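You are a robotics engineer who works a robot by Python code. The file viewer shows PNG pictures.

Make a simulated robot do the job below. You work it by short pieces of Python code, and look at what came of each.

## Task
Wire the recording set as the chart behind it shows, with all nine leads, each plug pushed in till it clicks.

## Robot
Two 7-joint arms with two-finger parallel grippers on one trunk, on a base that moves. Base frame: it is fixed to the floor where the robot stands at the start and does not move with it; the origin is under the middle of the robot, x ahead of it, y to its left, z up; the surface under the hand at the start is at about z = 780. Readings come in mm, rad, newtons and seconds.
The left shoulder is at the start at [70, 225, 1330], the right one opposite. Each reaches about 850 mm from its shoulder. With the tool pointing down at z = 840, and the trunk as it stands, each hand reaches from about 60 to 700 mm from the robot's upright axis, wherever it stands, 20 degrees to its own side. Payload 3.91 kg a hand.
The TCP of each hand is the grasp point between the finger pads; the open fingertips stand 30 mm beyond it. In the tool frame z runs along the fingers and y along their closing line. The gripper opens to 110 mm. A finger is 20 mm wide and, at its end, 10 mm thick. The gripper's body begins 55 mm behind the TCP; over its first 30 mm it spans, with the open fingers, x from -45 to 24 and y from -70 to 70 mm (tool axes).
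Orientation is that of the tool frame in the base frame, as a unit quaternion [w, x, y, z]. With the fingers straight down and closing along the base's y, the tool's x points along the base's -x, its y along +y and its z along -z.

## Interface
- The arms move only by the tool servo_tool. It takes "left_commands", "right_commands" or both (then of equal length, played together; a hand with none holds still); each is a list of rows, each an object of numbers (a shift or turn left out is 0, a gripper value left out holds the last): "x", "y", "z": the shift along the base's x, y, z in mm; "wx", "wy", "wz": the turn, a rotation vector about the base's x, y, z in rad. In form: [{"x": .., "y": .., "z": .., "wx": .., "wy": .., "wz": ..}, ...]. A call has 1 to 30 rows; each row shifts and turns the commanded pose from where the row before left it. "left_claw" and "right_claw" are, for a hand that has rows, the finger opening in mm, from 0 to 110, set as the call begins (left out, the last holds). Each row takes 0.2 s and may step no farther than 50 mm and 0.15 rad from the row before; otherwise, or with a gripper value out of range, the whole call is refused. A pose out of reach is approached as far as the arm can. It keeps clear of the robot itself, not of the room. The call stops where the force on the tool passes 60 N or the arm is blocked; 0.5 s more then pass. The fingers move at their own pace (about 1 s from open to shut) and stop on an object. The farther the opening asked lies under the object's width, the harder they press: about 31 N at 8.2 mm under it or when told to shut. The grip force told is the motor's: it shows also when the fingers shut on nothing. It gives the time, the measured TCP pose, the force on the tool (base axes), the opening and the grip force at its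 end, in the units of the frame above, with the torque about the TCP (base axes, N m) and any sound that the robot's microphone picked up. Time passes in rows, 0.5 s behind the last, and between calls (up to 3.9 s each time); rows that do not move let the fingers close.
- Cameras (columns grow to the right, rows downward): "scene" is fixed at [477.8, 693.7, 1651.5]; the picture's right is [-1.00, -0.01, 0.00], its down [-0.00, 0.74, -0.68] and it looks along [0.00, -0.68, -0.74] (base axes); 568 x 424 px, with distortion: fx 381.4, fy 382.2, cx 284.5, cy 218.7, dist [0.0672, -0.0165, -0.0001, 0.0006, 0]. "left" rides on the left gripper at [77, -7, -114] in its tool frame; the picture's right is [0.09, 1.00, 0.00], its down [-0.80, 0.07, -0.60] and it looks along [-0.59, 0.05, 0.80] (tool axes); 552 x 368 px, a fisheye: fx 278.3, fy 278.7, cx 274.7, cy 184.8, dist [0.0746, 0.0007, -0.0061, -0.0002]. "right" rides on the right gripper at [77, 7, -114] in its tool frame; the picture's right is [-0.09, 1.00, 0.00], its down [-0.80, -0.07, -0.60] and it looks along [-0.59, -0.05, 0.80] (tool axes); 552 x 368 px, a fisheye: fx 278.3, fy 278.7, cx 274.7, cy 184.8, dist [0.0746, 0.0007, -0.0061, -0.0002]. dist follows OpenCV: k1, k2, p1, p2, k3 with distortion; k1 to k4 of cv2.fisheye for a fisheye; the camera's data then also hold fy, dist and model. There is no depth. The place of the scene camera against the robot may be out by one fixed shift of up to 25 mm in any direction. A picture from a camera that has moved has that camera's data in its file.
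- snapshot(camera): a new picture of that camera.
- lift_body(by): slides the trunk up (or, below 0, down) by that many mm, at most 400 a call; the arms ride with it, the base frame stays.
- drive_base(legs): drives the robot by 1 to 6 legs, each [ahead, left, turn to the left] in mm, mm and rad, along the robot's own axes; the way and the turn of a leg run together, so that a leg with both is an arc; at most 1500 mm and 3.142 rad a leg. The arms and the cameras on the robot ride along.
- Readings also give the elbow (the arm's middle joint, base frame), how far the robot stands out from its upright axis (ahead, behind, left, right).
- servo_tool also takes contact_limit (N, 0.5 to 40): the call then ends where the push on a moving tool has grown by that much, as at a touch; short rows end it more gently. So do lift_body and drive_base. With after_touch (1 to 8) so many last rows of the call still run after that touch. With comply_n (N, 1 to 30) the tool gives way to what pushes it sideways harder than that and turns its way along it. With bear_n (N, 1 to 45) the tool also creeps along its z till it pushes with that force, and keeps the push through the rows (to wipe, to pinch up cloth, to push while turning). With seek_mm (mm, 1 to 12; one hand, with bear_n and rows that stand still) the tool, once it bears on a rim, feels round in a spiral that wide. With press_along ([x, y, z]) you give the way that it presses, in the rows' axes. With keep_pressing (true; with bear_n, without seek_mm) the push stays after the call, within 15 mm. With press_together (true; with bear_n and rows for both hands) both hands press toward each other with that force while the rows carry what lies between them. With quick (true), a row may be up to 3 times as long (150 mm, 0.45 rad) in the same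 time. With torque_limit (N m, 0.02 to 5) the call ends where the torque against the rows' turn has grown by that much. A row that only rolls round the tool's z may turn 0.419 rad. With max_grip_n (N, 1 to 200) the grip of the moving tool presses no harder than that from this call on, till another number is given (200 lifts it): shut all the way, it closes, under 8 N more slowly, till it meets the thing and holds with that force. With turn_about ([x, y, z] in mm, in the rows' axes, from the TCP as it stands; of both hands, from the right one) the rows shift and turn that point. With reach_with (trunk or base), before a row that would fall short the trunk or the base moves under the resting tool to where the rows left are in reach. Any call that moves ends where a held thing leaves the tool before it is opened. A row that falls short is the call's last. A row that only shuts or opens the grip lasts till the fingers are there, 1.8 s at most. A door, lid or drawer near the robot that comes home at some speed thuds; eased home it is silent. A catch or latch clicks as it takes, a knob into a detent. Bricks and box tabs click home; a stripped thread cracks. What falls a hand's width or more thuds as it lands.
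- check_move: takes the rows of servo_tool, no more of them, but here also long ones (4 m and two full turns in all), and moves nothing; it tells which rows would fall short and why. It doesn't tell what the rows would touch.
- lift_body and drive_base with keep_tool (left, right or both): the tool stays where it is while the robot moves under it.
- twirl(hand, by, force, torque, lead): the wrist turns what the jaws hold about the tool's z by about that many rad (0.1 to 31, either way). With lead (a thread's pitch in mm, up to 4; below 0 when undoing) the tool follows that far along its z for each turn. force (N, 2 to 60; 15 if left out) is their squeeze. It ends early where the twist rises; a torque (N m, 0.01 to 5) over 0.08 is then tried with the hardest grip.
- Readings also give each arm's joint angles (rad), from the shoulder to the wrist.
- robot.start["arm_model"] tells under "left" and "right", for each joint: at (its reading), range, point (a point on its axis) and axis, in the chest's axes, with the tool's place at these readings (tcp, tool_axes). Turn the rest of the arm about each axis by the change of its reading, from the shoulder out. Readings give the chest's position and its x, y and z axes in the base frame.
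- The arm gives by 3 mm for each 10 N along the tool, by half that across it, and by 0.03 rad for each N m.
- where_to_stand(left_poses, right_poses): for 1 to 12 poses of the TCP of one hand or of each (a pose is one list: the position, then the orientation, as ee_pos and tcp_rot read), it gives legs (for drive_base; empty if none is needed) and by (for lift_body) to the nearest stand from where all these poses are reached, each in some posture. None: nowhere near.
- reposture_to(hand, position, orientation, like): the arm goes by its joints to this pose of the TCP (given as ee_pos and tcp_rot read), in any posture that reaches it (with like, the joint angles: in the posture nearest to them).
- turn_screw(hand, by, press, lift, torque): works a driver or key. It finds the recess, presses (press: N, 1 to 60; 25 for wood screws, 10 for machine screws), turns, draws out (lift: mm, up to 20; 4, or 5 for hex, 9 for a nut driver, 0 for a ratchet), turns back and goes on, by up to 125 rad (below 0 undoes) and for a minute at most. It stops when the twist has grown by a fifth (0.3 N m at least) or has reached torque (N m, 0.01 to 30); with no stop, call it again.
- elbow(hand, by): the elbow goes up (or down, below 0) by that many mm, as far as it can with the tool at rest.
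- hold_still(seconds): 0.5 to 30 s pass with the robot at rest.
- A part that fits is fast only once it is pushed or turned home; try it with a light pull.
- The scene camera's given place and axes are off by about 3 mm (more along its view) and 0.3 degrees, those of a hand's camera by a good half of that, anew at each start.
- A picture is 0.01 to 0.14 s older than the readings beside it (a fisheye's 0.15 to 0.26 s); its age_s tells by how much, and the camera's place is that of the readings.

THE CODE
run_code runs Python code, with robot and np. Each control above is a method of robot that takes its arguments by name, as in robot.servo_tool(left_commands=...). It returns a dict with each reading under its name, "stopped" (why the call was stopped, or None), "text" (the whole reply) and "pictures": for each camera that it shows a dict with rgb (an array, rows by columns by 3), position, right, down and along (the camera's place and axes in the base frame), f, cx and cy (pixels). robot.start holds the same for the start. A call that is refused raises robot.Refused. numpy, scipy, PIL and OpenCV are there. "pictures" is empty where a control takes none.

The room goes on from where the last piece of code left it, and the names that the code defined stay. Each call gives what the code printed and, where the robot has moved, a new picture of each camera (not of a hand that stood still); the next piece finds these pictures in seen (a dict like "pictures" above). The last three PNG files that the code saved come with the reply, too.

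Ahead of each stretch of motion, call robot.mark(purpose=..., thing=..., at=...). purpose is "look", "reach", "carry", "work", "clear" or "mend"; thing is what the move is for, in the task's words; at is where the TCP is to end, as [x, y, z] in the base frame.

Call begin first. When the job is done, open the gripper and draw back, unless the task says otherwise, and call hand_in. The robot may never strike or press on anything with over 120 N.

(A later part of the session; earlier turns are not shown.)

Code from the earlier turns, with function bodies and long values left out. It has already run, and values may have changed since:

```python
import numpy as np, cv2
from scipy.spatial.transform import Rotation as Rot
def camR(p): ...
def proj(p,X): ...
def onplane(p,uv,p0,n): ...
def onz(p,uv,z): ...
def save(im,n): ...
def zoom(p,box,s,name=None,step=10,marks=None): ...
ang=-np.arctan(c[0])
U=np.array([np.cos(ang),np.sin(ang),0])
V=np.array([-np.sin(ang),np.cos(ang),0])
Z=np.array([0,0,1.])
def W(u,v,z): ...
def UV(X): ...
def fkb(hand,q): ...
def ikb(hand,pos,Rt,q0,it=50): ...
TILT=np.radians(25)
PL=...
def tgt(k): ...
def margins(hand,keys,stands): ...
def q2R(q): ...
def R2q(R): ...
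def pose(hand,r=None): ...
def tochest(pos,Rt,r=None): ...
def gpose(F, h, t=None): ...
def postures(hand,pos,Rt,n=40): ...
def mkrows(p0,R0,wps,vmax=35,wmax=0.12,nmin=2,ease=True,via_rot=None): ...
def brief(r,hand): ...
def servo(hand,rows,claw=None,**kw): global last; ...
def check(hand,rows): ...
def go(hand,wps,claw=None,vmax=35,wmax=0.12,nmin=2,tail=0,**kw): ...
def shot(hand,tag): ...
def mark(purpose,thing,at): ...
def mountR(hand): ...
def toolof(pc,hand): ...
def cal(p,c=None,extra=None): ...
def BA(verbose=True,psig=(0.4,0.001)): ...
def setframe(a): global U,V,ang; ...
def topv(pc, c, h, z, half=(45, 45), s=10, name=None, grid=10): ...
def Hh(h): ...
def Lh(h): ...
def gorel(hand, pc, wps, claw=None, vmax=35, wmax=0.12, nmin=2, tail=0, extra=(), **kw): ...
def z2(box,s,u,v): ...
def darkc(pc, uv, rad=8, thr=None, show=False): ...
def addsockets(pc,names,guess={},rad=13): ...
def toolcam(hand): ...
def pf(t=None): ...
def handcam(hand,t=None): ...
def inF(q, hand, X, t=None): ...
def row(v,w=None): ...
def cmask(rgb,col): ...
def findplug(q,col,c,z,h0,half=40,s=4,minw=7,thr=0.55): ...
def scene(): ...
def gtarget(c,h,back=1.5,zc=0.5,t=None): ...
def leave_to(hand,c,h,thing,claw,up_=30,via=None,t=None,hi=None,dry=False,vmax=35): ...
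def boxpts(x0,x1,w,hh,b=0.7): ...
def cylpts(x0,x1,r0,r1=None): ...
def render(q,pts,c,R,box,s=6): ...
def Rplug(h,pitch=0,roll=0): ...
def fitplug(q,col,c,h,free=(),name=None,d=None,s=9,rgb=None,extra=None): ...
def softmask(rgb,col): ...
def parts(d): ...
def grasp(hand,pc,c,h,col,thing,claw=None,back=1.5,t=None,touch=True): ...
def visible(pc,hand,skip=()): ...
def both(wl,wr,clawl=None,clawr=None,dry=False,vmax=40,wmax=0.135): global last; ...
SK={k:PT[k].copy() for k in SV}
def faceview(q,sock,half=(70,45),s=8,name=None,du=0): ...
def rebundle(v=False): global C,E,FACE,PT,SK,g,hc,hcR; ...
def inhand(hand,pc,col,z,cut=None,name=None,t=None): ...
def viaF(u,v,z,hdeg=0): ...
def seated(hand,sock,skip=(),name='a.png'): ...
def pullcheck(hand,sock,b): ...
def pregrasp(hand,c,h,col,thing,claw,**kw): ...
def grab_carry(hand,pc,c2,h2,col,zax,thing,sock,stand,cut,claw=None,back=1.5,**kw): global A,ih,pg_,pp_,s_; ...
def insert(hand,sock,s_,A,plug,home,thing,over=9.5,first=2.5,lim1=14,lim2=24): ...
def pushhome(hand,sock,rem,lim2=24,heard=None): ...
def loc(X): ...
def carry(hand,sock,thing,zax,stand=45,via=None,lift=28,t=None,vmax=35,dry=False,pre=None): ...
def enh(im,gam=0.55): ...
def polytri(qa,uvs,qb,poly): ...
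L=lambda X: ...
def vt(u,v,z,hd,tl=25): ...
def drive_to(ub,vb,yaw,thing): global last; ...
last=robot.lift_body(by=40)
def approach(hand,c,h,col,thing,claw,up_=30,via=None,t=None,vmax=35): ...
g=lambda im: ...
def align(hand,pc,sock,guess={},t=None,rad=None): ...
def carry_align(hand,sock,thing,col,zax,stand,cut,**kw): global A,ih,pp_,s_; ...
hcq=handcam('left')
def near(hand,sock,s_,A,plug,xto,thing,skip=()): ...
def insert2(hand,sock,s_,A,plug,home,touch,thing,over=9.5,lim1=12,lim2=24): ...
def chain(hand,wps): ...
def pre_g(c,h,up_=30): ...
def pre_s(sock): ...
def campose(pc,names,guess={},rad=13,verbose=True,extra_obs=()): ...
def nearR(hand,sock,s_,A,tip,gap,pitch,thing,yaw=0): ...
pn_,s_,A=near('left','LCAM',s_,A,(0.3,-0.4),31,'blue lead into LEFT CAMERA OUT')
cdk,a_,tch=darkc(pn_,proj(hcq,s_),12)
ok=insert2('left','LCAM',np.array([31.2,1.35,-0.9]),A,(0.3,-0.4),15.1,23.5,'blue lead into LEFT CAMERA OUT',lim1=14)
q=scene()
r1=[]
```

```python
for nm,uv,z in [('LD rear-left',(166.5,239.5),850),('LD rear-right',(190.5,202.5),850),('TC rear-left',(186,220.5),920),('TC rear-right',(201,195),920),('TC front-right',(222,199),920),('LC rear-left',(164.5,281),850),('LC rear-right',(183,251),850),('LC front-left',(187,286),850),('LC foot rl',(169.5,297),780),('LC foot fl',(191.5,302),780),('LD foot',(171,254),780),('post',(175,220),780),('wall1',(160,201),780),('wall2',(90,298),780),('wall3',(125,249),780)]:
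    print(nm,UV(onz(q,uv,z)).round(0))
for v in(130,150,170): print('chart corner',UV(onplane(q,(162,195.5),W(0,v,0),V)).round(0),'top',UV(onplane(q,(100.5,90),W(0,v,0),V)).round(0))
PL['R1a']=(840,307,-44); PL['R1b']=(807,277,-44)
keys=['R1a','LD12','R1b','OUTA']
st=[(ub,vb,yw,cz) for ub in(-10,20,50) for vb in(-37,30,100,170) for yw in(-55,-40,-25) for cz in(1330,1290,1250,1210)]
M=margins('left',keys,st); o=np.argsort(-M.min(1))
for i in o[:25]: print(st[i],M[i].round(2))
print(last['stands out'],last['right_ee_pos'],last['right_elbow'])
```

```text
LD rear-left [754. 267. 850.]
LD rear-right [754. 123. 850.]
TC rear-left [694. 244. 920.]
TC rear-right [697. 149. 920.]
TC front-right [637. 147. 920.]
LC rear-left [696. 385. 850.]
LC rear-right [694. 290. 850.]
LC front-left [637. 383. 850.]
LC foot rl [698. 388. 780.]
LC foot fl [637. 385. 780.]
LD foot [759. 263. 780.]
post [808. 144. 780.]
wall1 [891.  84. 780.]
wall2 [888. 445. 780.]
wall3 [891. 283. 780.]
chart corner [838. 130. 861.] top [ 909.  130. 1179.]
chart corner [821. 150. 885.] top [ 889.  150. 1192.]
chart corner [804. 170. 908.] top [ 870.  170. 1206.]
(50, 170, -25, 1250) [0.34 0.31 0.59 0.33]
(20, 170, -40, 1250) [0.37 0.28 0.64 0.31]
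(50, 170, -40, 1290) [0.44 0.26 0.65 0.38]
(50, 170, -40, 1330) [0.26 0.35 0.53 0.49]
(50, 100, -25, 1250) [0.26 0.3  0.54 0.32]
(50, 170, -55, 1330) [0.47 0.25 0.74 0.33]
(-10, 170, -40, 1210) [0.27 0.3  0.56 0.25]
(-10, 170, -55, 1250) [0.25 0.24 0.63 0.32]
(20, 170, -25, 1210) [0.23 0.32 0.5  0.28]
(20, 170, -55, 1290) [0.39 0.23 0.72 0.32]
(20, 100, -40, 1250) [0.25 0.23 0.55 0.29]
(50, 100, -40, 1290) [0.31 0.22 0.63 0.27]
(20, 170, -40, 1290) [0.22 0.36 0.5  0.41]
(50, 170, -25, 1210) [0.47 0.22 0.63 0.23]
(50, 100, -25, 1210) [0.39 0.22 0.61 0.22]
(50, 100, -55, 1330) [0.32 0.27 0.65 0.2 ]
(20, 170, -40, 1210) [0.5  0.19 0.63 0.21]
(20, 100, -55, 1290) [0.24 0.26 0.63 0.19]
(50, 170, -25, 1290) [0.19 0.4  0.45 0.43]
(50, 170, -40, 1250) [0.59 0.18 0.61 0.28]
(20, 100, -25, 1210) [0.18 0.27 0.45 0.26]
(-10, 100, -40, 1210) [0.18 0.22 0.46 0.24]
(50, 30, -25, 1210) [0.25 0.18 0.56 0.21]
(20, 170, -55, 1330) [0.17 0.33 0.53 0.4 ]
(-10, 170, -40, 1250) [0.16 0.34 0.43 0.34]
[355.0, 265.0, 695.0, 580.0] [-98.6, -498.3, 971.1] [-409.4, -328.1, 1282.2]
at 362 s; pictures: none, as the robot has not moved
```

```python
pF,RF=gpose(np.zeros(3),0); print(TILT)
for uv in [(101,207),(446,228),(72,252),(471,274)]:
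    print(uv,[ (RF.T@(onplane(hcq,uv,pF+RF@[x,0,0],RF[:,0])-pF)).round(1) for x in (20,24)])
PL['R1a']=(840,307,-38); PL['R1b']=(807,277,-46)
st=[(ub,vb,yw,cz) for ub in(20,35,50) for vb in(130,170,210,250) for yw in(-60,-50,-40) for cz in(1373,1330,1300)]
M=margins('left',keys,st); o=np.argsort(-M.min(1))
for i in o[:14]: print(st[i],M[i].round(2))
print()
for i in [i for i in o if st[i][3]==1373][:6]: print(st[i],M[i].round(2))
zoom(q,(330,200,568,424),4,'b.png',20)
```

```text
0.4363323129985824
(101, 207) [array([ 20. , -55.4, -53.3]), array([ 24. , -51.9, -57.4])]
(446, 228) [array([ 20. ,  56.8, -52.9]), array([ 24. ,  52.3, -57.1])]
(72, 252) [array([ 20. , -55.5, -71.8]), array([ 24. , -52. , -74.6])]
(471, 274) [array([ 20. ,  56.3, -72.2]), array([ 24. ,  51.8, -75. ])]
(50, 250, -40, 1330) [0.41 0.42 0.55 0.5 ]
(35, 250, -40, 1300) [0.43 0.39 0.57 0.43]
(50, 250, -60, 1373) [0.42 0.39 0.61 0.58]
(50, 210, -40, 1330) [0.39 0.38 0.54 0.49]
(35, 250, -50, 1330) [0.42 0.38 0.57 0.48]
(50, 210, -60, 1373) [0.38 0.37 0.59 0.47]
(35, 210, -40, 1300) [0.41 0.35 0.56 0.42]
(20, 250, -60, 1330) [0.4  0.35 0.61 0.49]
(20, 250, -50, 1300) [0.45 0.35 0.59 0.42]
(50, 250, -40, 1300) [0.54 0.35 0.66 0.41]
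(50, 170, -40, 1330) [0.34 0.35 0.51 0.49]
(35, 210, -50, 1330) [0.38 0.34 0.58 0.48]
(50, 250, -50, 1330) [0.52 0.33 0.68 0.46]
(35, 170, -40, 1300) [0.37 0.33 0.54 0.42]

(50, 250, -60, 1373) [0.42 0.39 0.61 0.58]
(50, 210, -60, 1373) [0.38 0.37 0.59 0.47]
(50, 170, -60, 1373) [0.32 0.36 0.55 0.38]
(50, 250, -50, 1373) [0.3  0.46 0.47 0.59]
(35, 250, -60, 1373) [0.27 0.43 0.5  0.6 ]
(50, 210, -50, 1373) [0.26 0.42 0.47 0.6 ]
at 362 s; pictures: b.png
```

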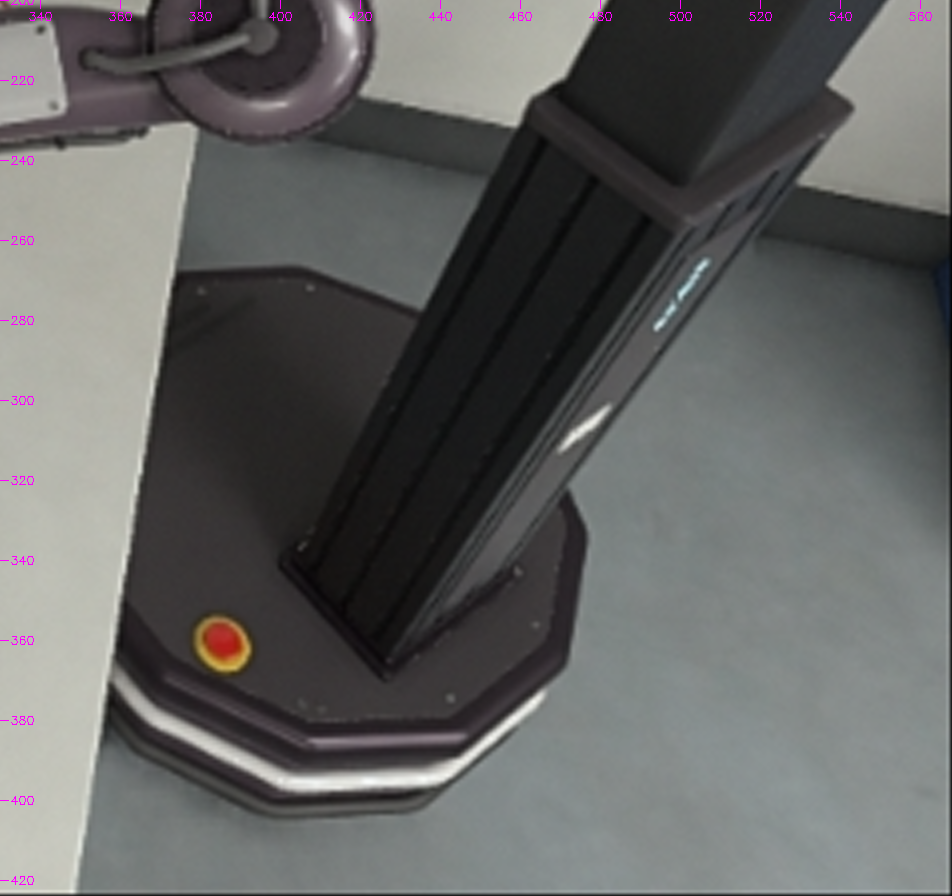

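```python
st=[(50,210,-55,1373)]; print(margins('left',keys,st).round(2))
p0,R0=pose('left'); p1=p0-28*R0[:,2]-4*U; w2=viaF(590,322,905)
mark('clear','blue plug just seated in LEFT CAMERA',w2[0]); servo('left',[{'x':0}],claw=22)
go('left',[(p1,R0),w2],vmax=35)
mark('reach','red lead behind the left camera',W(685,420,932))
drive_to(50,210,-55,'red lead')
p,R=pose('left'); print(UV(p+30*R[:,2]),np.degrees(np.arctan2(-R[1,0],-R[0,0])-ang))
```

```text
[[0.32 0.39 0.54 0.54]]
t 363.6 stopped: None | UVZ [609.84 313.53 840.4 ] F [0.3, -0.8, -0.2] w 21.7 g 0.1 q [-0.59  0.5   0.79  1.35 -0.72 -0.52  0.89]
    left joints allow a turn about the tool's z of: [4.887, -5.934]
t 364.8 stopped: None | UVZ [573.69 321.41 931.6 ] F [0.9, -0.6, 0.8] w 21.7 g 0.1 q [-0.77  0.43  1.03  1.68 -1.01 -0.58  1.1 ]
    left joints allow a turn about the tool's z of: [4.363, -6.283]
   miss [-3.63 -0.59 -0.59] [ 6.36  5.77 -6.34]
leg [np.float64(-161.1024727849837), np.float64(190.39652927388877), np.float64(-0.2621268460648347)]
t 367.1 stopped: None | UVZ [682.2 407.2 932.3] F [0.2, -0.5, -0.2] w 21.7 g 0.1 q [-0.77  0.44  1.03  1.67 -1.02 -0.58  1.1 ]
base [ 44.84 203.12   0.  ] -55.56569005096795 [354.0, 265.0, 679.0, 580.0] [104.3, 184.9, 1374.6]
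[694.   403.76 904.93] -15.692367957974565
at 367 s; pictures: scene, right, left
```

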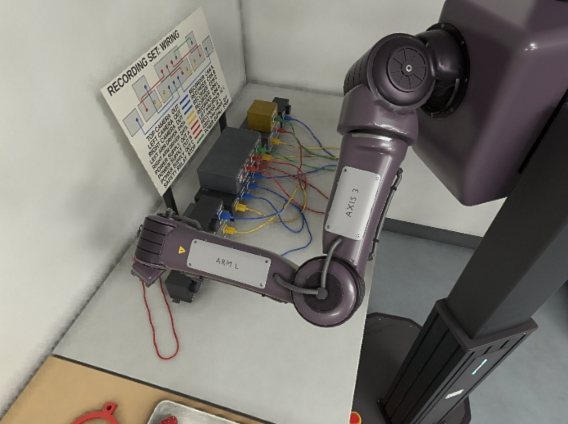

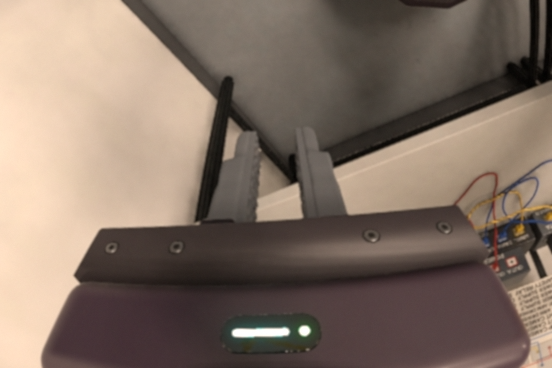

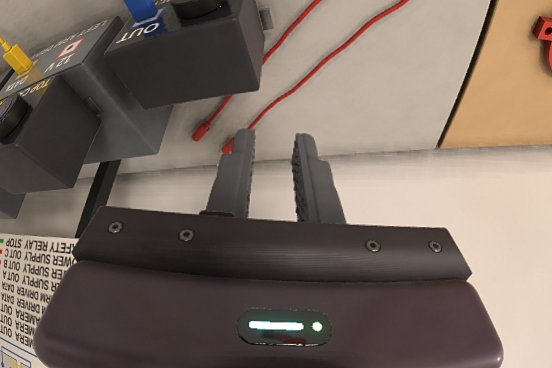

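```python
pd_=shot('left','after drive'); qd=cal(pd_)
print('LD12 predicted',proj(qd,SK['LD12']))
c,h,_,_,e=fitplug(qd,'r',r1[1][0],r1[1][1],name='a.png'); print(UV(r1[1][0]),UV(c),np.degrees(h-ang),e)
zoom(pd_,(0,0,280,200),4,'b.png',20,marks=[proj(qd,SK['LD12'])]+[proj(qd,W(*x)) for x in[(755,267,850),(755,267,780),(697,386,850),(697,290,850),(697,244,920),(890,300,780),(890,450,780)]])
vc=[viaF(745,385,885,-30),viaF(640,440,872,-15),viaF(545,320,850,0)]
print(chain('left',pre_g(c,h)+vc+pre_s('LD12')))
```

```text
LD12 predicted [65.75 47.82]
[808.22 276.5  785.7 ] [804.04 285.4  785.7 ] -49.09900137605833 0.07223783578022436
every row is in reach
at 367 s; pictures: scene, a.png, b.png
```

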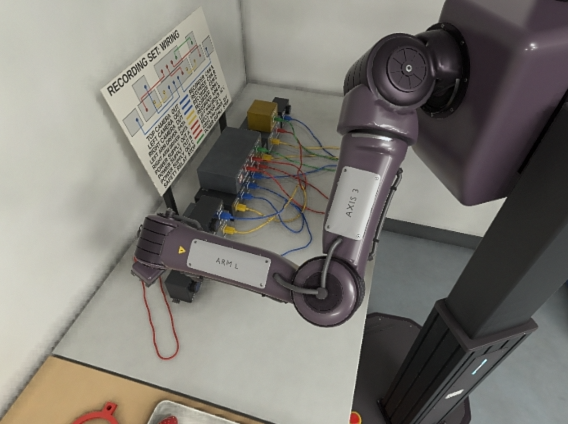

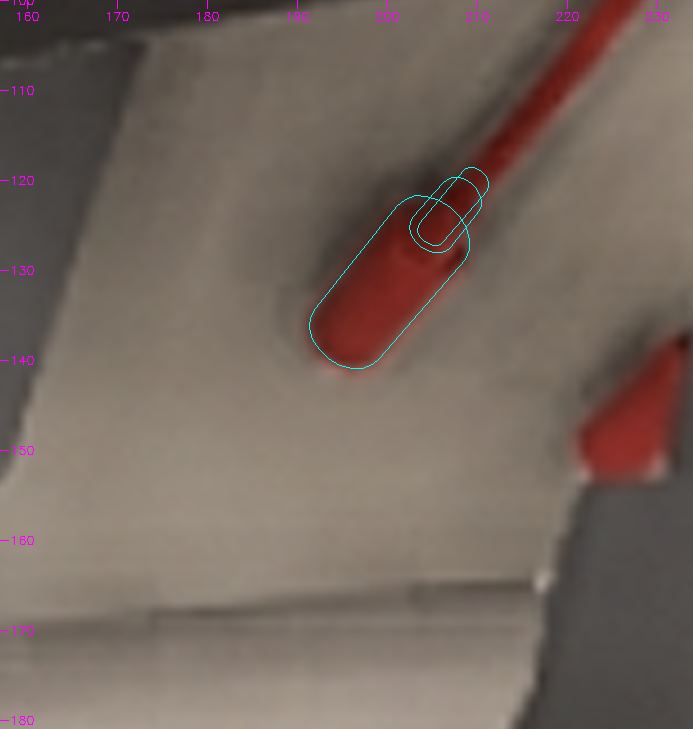

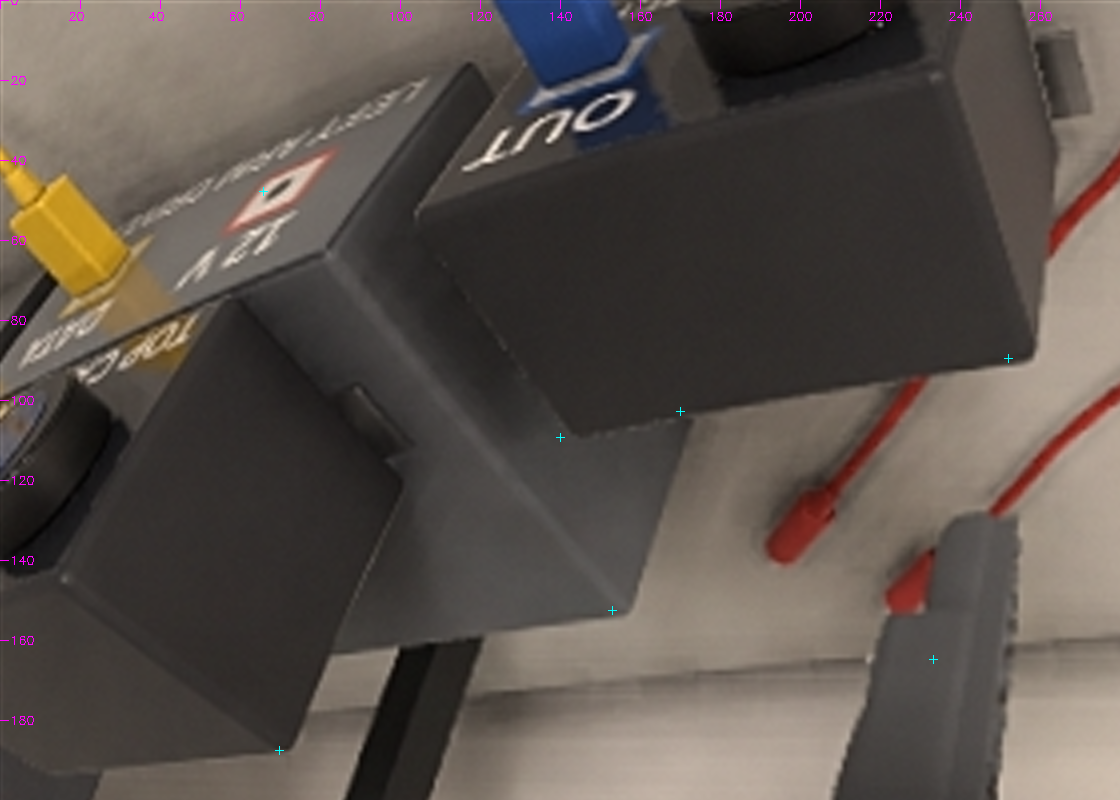

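```python
Xl=onz(qd,(69.9,47.2),SK['LD12'][2]); sh=Xl-SK['LD12']; print('shift',UV(sh))
for uv,x in[((157.5,152.5),(755,267,850)),((258,89),(697,386,850)),((143,109),(697,290,850)),((72.5,187.5),(697,244,920))]: print(UV(onz(qd,uv,x[2]))-x)
SK0={k:v.copy() for k,v in SK.items()}
for k in SK: SK[k]=SK0[k]+sh
res=approach('left',c,h,'r','red lead for LEFT ARM DRIVER 12 V, first plug',None)
if res: pc,c2,h2=res
```

```text
shift [1.11 4.65 0.  ]
[0.74 5.13 0.  ]
[0.19 4.29 0.  ]
[0.34 2.8  0.  ]
[0.26 3.01 0.  ]
7 every row is in reach
t 369.1 stopped: None | UVZ [785.56 307.14 838.8 ] F [0.9, -0.9, 0.8] w 21.7 g 0.0 q [-0.23  0.83  0.45  0.88 -0.9  -0.23  0.5 ]
    left joints allow a turn about the tool's z of: [4.538, -6.283]
   miss [-0.9   1.44 -0.3 ] [ 0.2  -1.91 -2.95]
fit 3.3 -1.8 -0.3 27.7 11.1 0.102
at 369 s; pictures: scene, left, a.png
```

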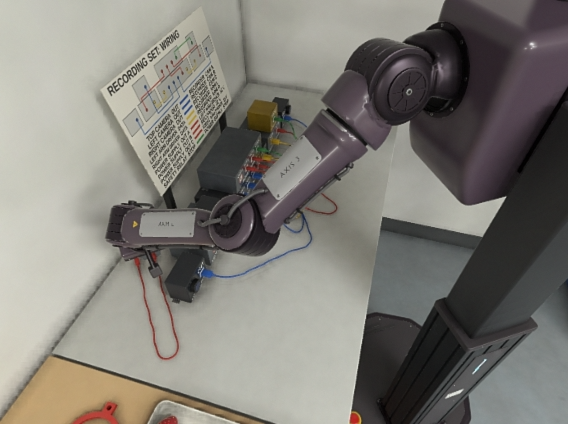

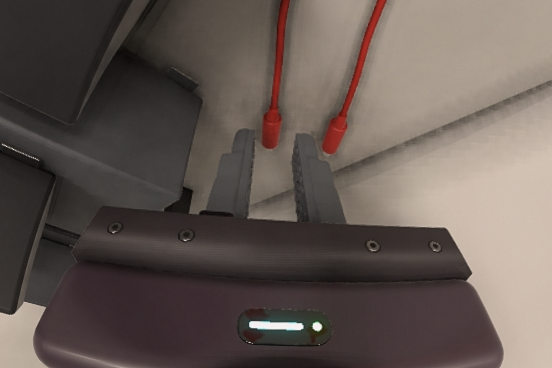

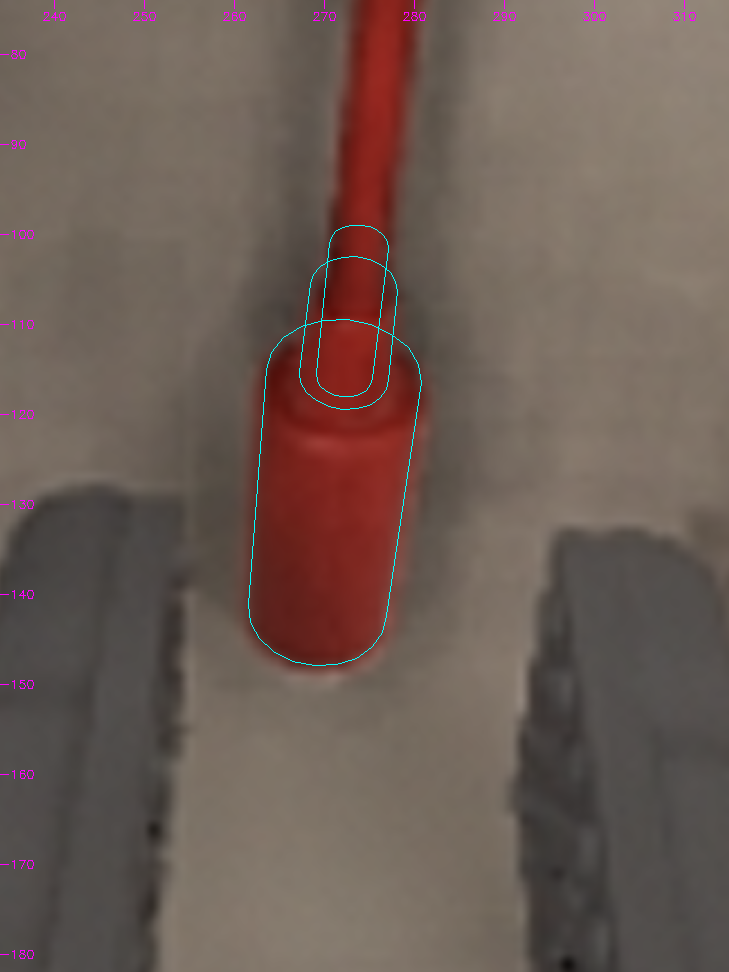

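```python
def rolled(F,deg,hdeg=0):
    Rt=Rot.from_rotvec(-np.radians(deg)*U).as_matrix()@gpose(F,ang+np.radians(hdeg))[1]; return np.asarray(F)-30*Rt[:,2],Rt
print(UV(-rolled(np.zeros(3),18)[1][:,2]))
S=SK['LD12']
vc=[viaF(745,392,885,-30),viaF(640,448,872,-15),rolled(W(545,325,850),10),rolled(S-68*U+10*Z,18),rolled(S-46*U-0.7*Z,18)]
pg,Rg=gtarget(c2,h2)
print(chain('left',[(pg,Rg),(pg+[0,0,50],Rg)]+vc+[rolled(S-4*U,18)]))
```

```text
[-0.42  0.28  0.86]
every row is in reach
at 369 s; pictures: scene
```

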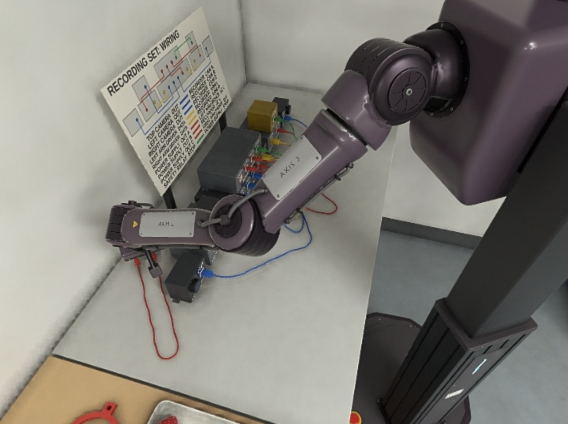

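```python
th_='red lead for LEFT ARM DRIVER 12 V, first plug'
pg_=grasp('left',pc,c2,h2,'r',th_)
if pg_ is not None:
    ih=inhand('left',pg_,'r',0.7)
    p0,R0=pose('left'); wps=[(p0+[0,0,45]-8*Hh(h2),R0)]+vc
    rows=mkrows(p0,R0,wps,35,0.135); txt=check('left',rows[:30]); print(len(rows),txt)
    if 'every row' in txt and abs(pg_['w']-11)<1.3:
        mark('carry',th_+' to its socket',wps[-1][0]); r=go('left',wps,vmax=35,wmax=0.135,tail=1)
        pp_=shot('left','LD12 pre')
        save(np.hstack([zoom(pg_,(240,110,310,215),9),zoom(pp_,(240,110,310,215),9,marks=[proj(cal(pp_),SK['LD12'])])]),'b.png')
        s_,A=align('left',pp_,'LD12'); ih=inhand('left',pp_,'r',0.7,169)
```

```text
t 371.8 stopped: stopped in row 10 (left hand): the force on the tool changed by as much as was asked; the commanded pose now lies on the row's line, as far along as the tool got | UVZ [795.25 292.85 812.4 ] F [0.1, -0.6, 0.3] w 21.7 g 0.0 q [-0.06  0.82  0.32  0.69 -0.84 -0.21  0.4 ]
    left joints allow a turn about the tool's z of: [5.061, -6.109]
    stopped in row 10 (left hand): the force on the tool changed by as much as was asked; the commanded pose now lies on the row's line, as far along as the tool got
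corner z 781.0
t 372.8 stopped: None | UVZ [795.05 292.48 812.1 ] F [0.1, 0.2, 0.5] w 10.6 g 30.6 q [-0.05  0.83  0.32  0.68 -0.84 -0.2   0.4 ]
    left joints allow a turn about the tool's z of: [5.061, -6.109]
in hand red lead for LEFT ARM DRIVER 12 V, first plug grip [0.8  0.32 0.7 ] 0.1 0.104
18 every row is in reach
t 376.8 stopped: None | UVZ [581.22 240.05 838.4 ] F [-0.1, 0.3, -0.3] w 10.6 g 30.6 q [-0.58 -0.05  0.72  1.8  -0.55 -0.67  0.97]
    left joints allow a turn about the tool's z of: [5.411, -0.524]
   miss [ 0.47 -0.85  0.09] [ 1.68 -0.88  0.89]
n 1 adj [-0.45  0.11 -0.54 -0.12 -2.03 -0.33] res 0.04064170518315535
socket in F [45.03  0.05  0.27] direct [45.03 -2.41  0.13] True U in F [100.     0.06  -0.19] Z in F [  0.2  -30.86  95.12]
in hand LD12 pre [1.37 0.47 0.7 ] -0.3 0.109
at 377 s; pictures: scene, left, b.png
```

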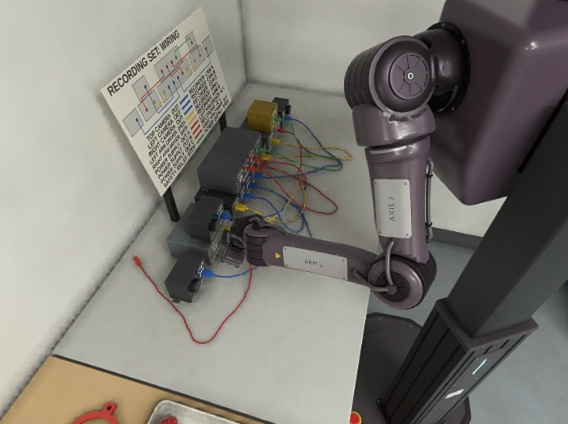

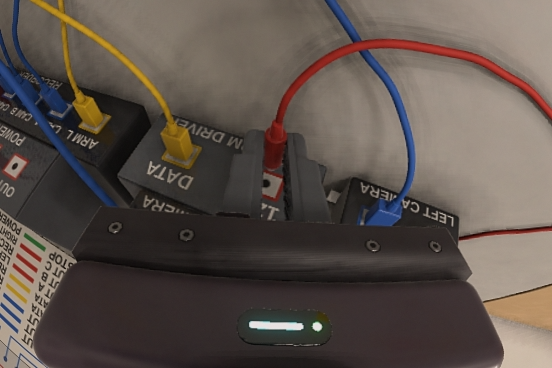

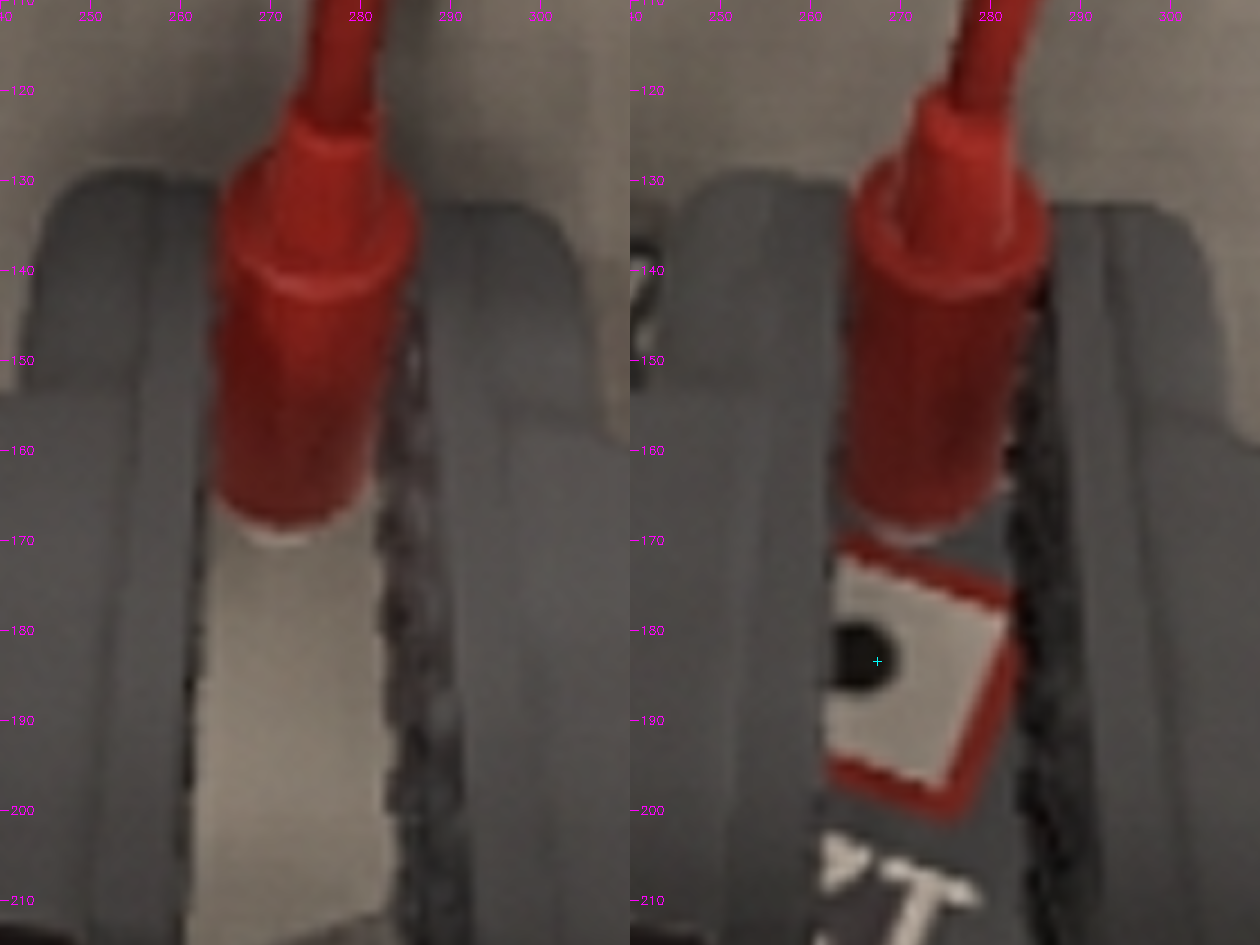

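```python
sd=onplane(hcq,(265.0,182.9),s_,A@U); print(sd)
dsh=A.T@(sd-inF(cal(pp_),'left',SK['LD12'])); dsh=(dsh@V)*V; print(UV(dsh))
for k in SK: SK[k]=SK[k]+0.8*dsh
pn_,s_,A=nearR('left','LD12',sd,A,(24.5,0.4,0.7),8,0.0,'red lead into LEFT ARM DRIVER 12 V')
```

```text
[45.03 -2.55  0.17]
[ 0.  -1.8 -0. ]
to go [12.53 -2.97  0.45]
t 377.7 stopped: None | UVZ [592.79 236.69 839.7 ] F [-0.8, -0.7, -0.4] w 10.6 g 30.9 q [-0.56 -0.02  0.72  1.78 -0.56 -0.68  0.99]
    left joints allow a turn about the tool's z of: [5.411, -0.524]
no sockets seen
socket in F [33.9   1.61  0.13] direct [33.89  0.45 -0.44] 70.59375 False aim [33.9   0.38  0.68] U in F [100.    -0.26  -0.21]
at 378 s; pictures: scene, left, b.png
```

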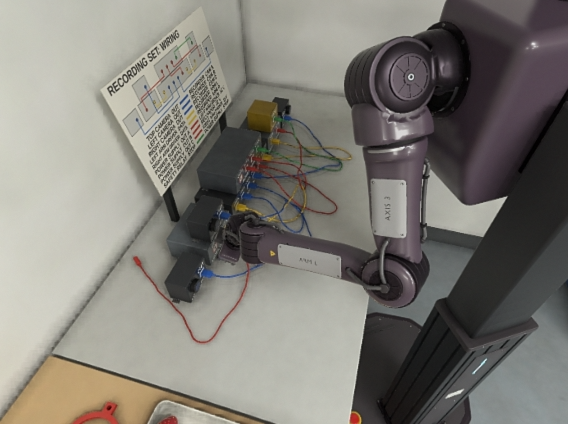

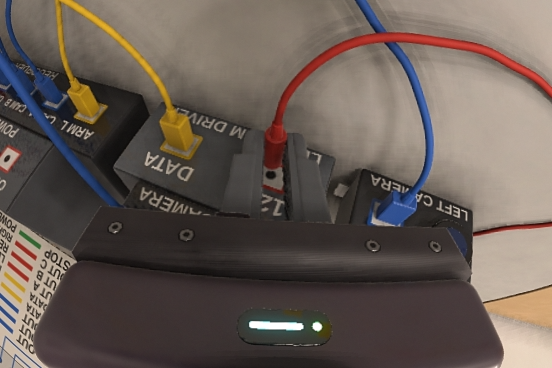

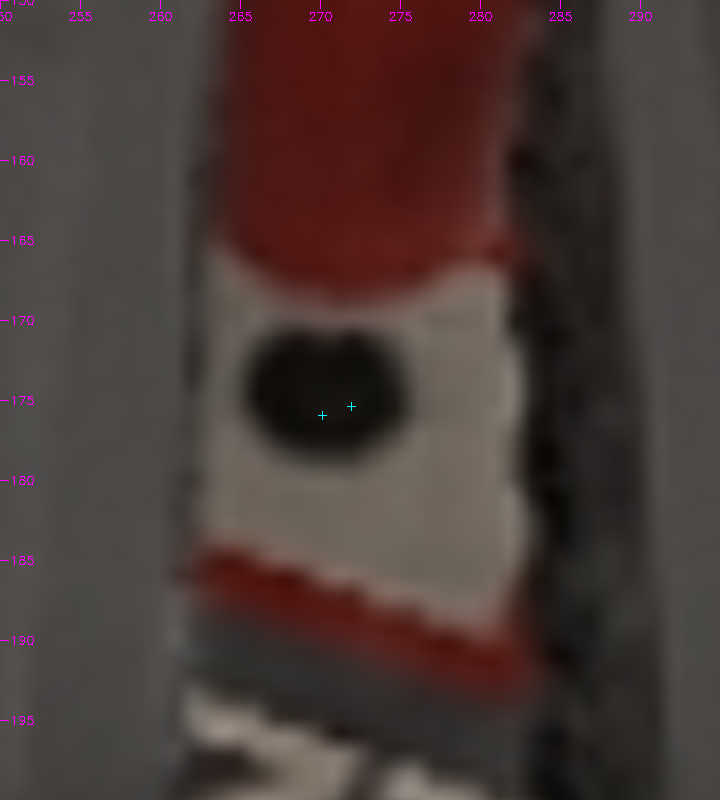

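```python
ok=insert2('left','LD12',np.array([33.3,0.45,-0.1]),A,(0.4,0.7),15.5,24.5,'red lead into LEFT ARM DRIVER 12 V',lim1=12); print(ok)
ps=seated('left','LD12',name='b.png')
```

```text
to go [17.8  -0.14 -0.76]
t 379.1 stopped: None | UVZ [605.4  236.97 838.4 ] F [-4.0, 2.6, -1.1] w 10.6 g 30.9 q [-0.52  0.01  0.74  1.75 -0.59 -0.69  1.  ]
    left joints allow a turn about the tool's z of: [5.411, -0.698]
moved [12.61  0.27 -1.3 ] force [-4.56  1.4  -1.1 ]
t 380.5 stopped: None | UVZ [611.47 236.83 838.2 ] F [-13.5, 3.8, 0.3] w 10.6 g 30.0 q [-0.5   0.04  0.75  1.72 -0.62 -0.7   1.02]
    left joints allow a turn about the tool's z of: [5.411, -0.873]
    heard: snap
moved [ 6.07 -0.14 -0.2 ] force [-14.02  -0.05   0.3 ] heard snap
t 381.5 stopped: None | UVZ [611.21 236.65 838.  ] F [-2.5, 0.8, -1.5] w 10.6 g 30.8 q [-0.51  0.02  0.74  1.73 -0.59 -0.69  1.  ]
    left joints allow a turn about the tool's z of: [5.411, -0.873]
pull 8.3 moved [-0.26 -0.18 -0.2 ] force [-2.62  0.08 -1.5 ] None
t 382.2 stopped: None | UVZ [611.02 236.6  837.9 ] F [4.3, -1.2, -4.4] w 10.6 g 31.0 q [-0.52  0.01  0.73  1.74 -0.58 -0.69  0.99]
    left joints allow a turn about the tool's z of: [5.411, -0.698]
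pull 4.0 moved [-0.45 -0.23 -0.3 ] force [ 4.46  0.03 -4.4 ] None
True
no sockets seen
seated socket in F [14.    2.2   1.25]
at 382 s; pictures: scene, left, b.png
```

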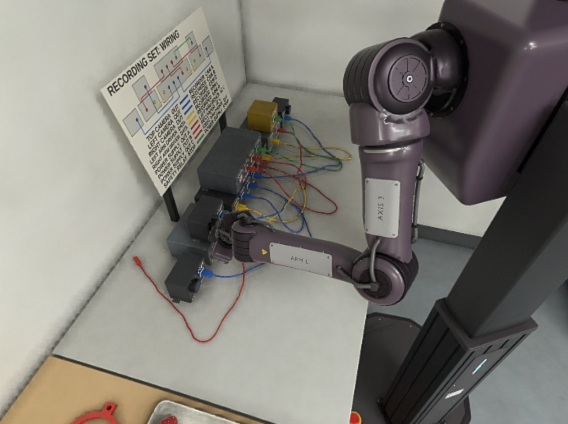

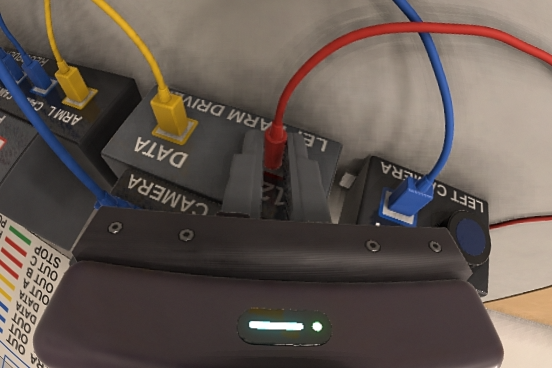

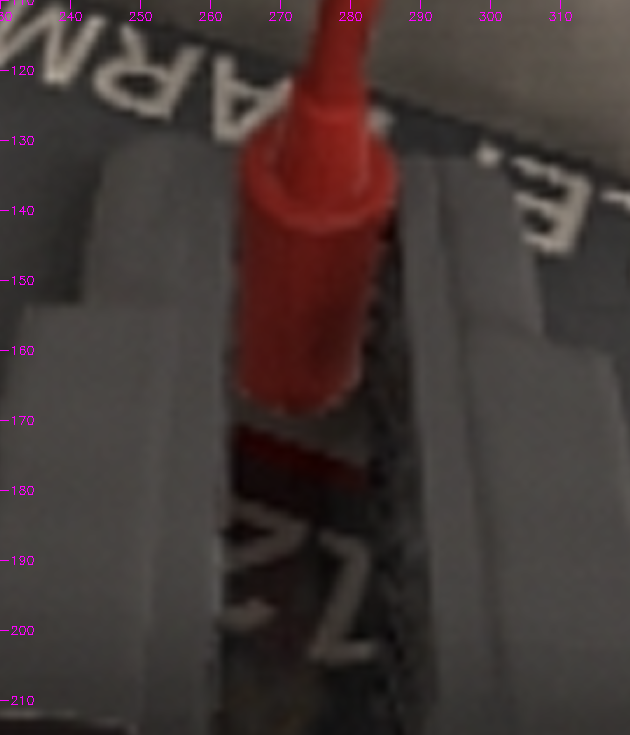

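```python
for k in SK: SK[k]=SK[k]-1.2*V
q=scene()
c,h,ext=findplug(q,'r',W(840,307,785.7),785.7,ang+np.radians(-46),22); print(UV(c),np.degrees(h-ang),np.round(ext,1))
c=c+1.5*Hh(h)+3.5*V
cc,hh,_,_,e=fitplug(cal(pc),'r',c,h,name='a.png'); print('from the earlier hand picture',UV(cc),np.degrees(hh-ang),e)
va=[rolled(W(590,285,890),8,-5),viaF(700,375,900,-28),viaF(795,350,850,-44)]
vo=[viaF(760,420,890,-28),viaF(620,450,900,-12),viaF(510,260,950,0),viaF(530,50,930,0)]
print(chain('left',[rolled(W(606,238,835),18)]+va+pre_g(c,h)+vo+pre_s('OUTA')))
topv(q,W(650,330,783),ang,783,half=(230,250),s=1.8,name='b.png',grid=50)
```

```text
[833.4  313.44 785.7 ] -36.17826618054859 [-19.1  17.6  -5.6   5.6]
from the earlier hand picture [838.49 310.17 785.7 ] -49.41915912014735 0.13764537488047485
every row is in reach
at 382 s; pictures: scene, a.png, b.png
```

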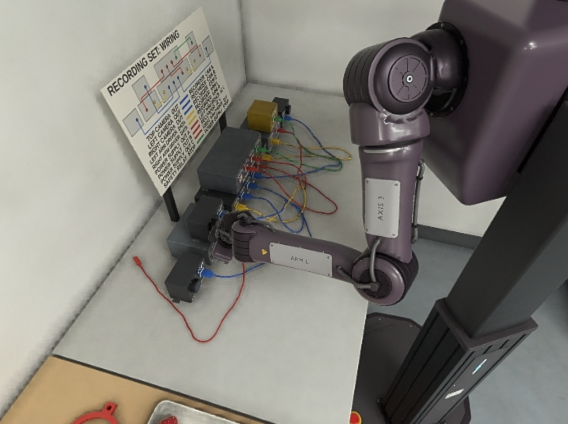

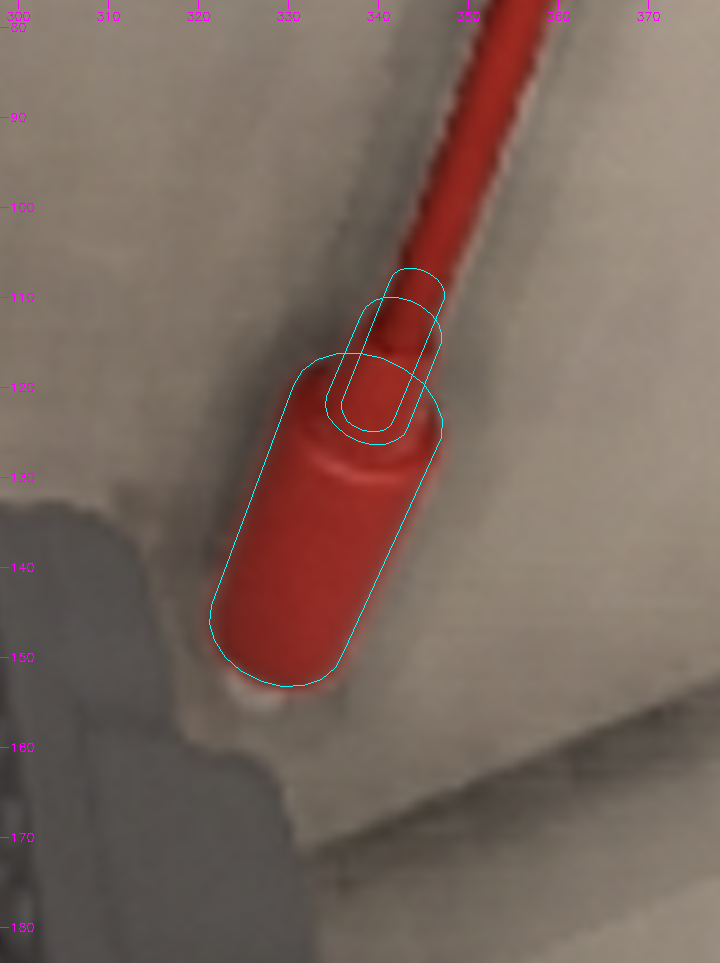

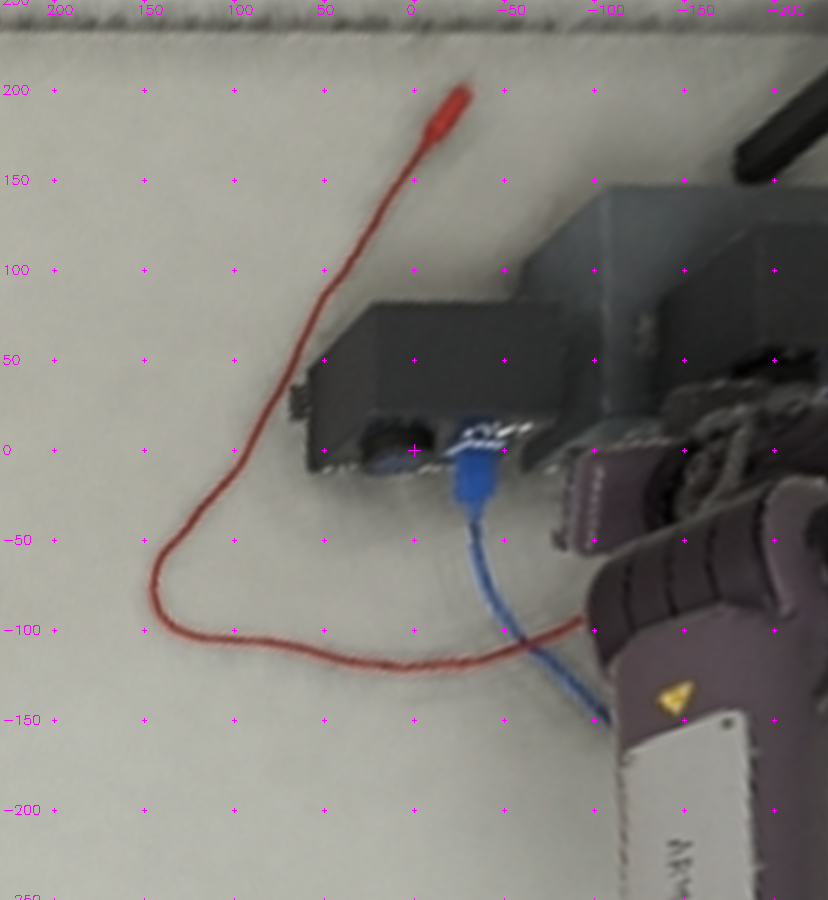

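```python
c=W(836,314,785.7); h=ang+np.radians(-37)
va=[rolled(W(590,285,890),8,-5),viaF(700,360,898,-25),viaF(795,340,848,-37)]
res=pregrasp('left',c,h,'r','red lead for OUT A, second plug',22,via=va)
if res: pc,c2,h2=res
```

```text
13 every row is in reach
t 384.2 stopped: None | UVZ [611.05 237.23 838.9 ] F [-0.3, 0.5, 0.5] w 21.9 g 0.1 q [-0.52  0.02  0.73  1.74 -0.57 -0.69  0.99]
    left joints allow a turn about the tool's z of: [5.411, -0.873]
t 388.0 stopped: None | UVZ [812.19 332.95 838.8 ] F [0.0, 1.6, -0.2] w 21.9 g 0.0 q [-0.14  0.79  0.57  0.76 -0.87 -0.36  0.48]
    left joints allow a turn about the tool's z of: [4.712, -5.934]
   miss [-2.36  2.78 -0.3 ] [ 0.93  7.74 -2.74]
fit 4.0 -1.3 0.2 27.9 11.3 0.104
at 388 s; pictures: scene, left, a.png
```

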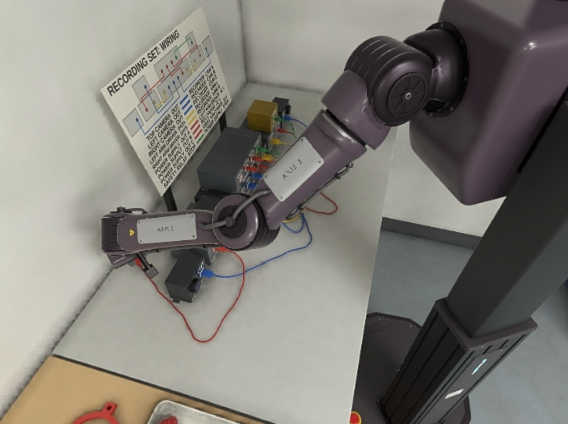

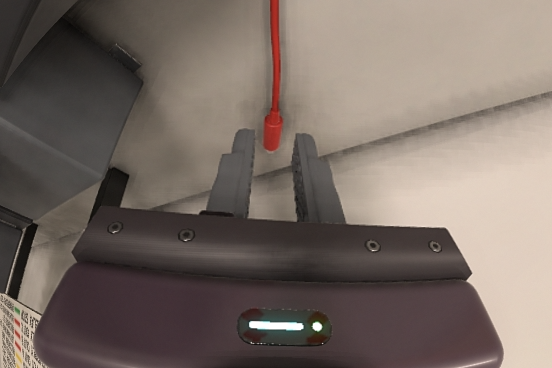

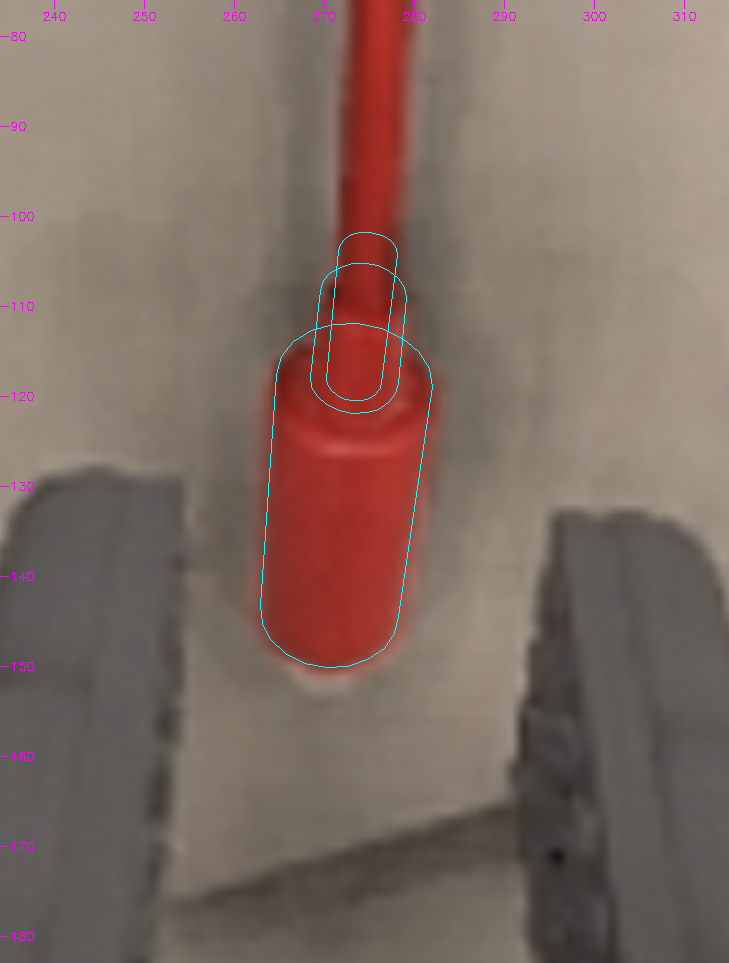

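```python
pg,Rg=gtarget(c2,h2); txt=chain('left',[(pg-2*Z,Rg),(pg+[0,0,45],Rg)]+vo+pre_s('OUTA')); print(txt)
if 'every row' in txt:
    vo=[viaF(750,420,888,-25),viaF(610,445,905,-10),viaF(510,260,945,0),viaF(530,55,925,0)]
    th_='red lead for OUT A, second plug'
    pg_=grasp('left',pc,c2,h2,'r',th_)
    if pg_ is not None and abs(pg_['w']-11)<1.3:
        ih=inhand('left',pg_,'r',0.7); p0,R0=pose('left')
        carry_align('left','OUTA',th_,'r',0.7,46,169,pre=[(p0+[0,0,45]-12*Hh(h2),R0)],via=vo)
```

```text
every row is in reach
t 390.4 stopped: stopped in row 8 (left hand): the force on the tool changed by as much as was asked; the commanded pose now lies on the row's line, as far along as the tool got | UVZ [827.7  316.89 811.1 ] F [0.6, -0.5, 0.7] w 22.0 g 0.0 q [ 0.09  0.81  0.43  0.48 -0.78 -0.31  0.33]
    left joints allow a turn about the tool's z of: [5.411, -5.76]
    stopped in row 8 (left hand): the force on the tool changed by as much as was asked; the commanded pose now lies on the row's line, as far along as the tool got
corner z 779.7
t 391.4 stopped: None | UVZ [827.36 317.   811.2 ] F [-0.1, 0.2, 1.8] w 10.7 g 30.9 q [ 0.08  0.81  0.44  0.5  -0.78 -0.32  0.34]
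    left joints allow a turn about the tool's z of: [5.411, -5.76]
in hand red lead for OUT A, second plug grip [-1.79  0.4   0.7 ] 0.5 0.056
26 every row is in reach
t 397.7 stopped: None | UVZ [582.51  15.98 910.8 ] F [1.1, -1.1, 0.6] w 10.7 g 31.3 q [-0.1   0.44 -0.22  1.77  0.14 -1.43  1.14]
    left joints allow a turn about the tool's z of: [6.109, -3.316]
   miss [1.81 0.12 1.41] [-1.01 -3.05  2.77]
no sockets seen
socket in F [45.22 -0.53 -0.63] direct [45.21 -2.22 -1.14] True U in F [100.    -0.34  -0.34] Z in F [  0.34   0.05 100.  ]
in hand OUTA pre [-1.9   0.68  0.7 ] 0.1 0.087
at 398 s; pictures: scene, left, b.png
```

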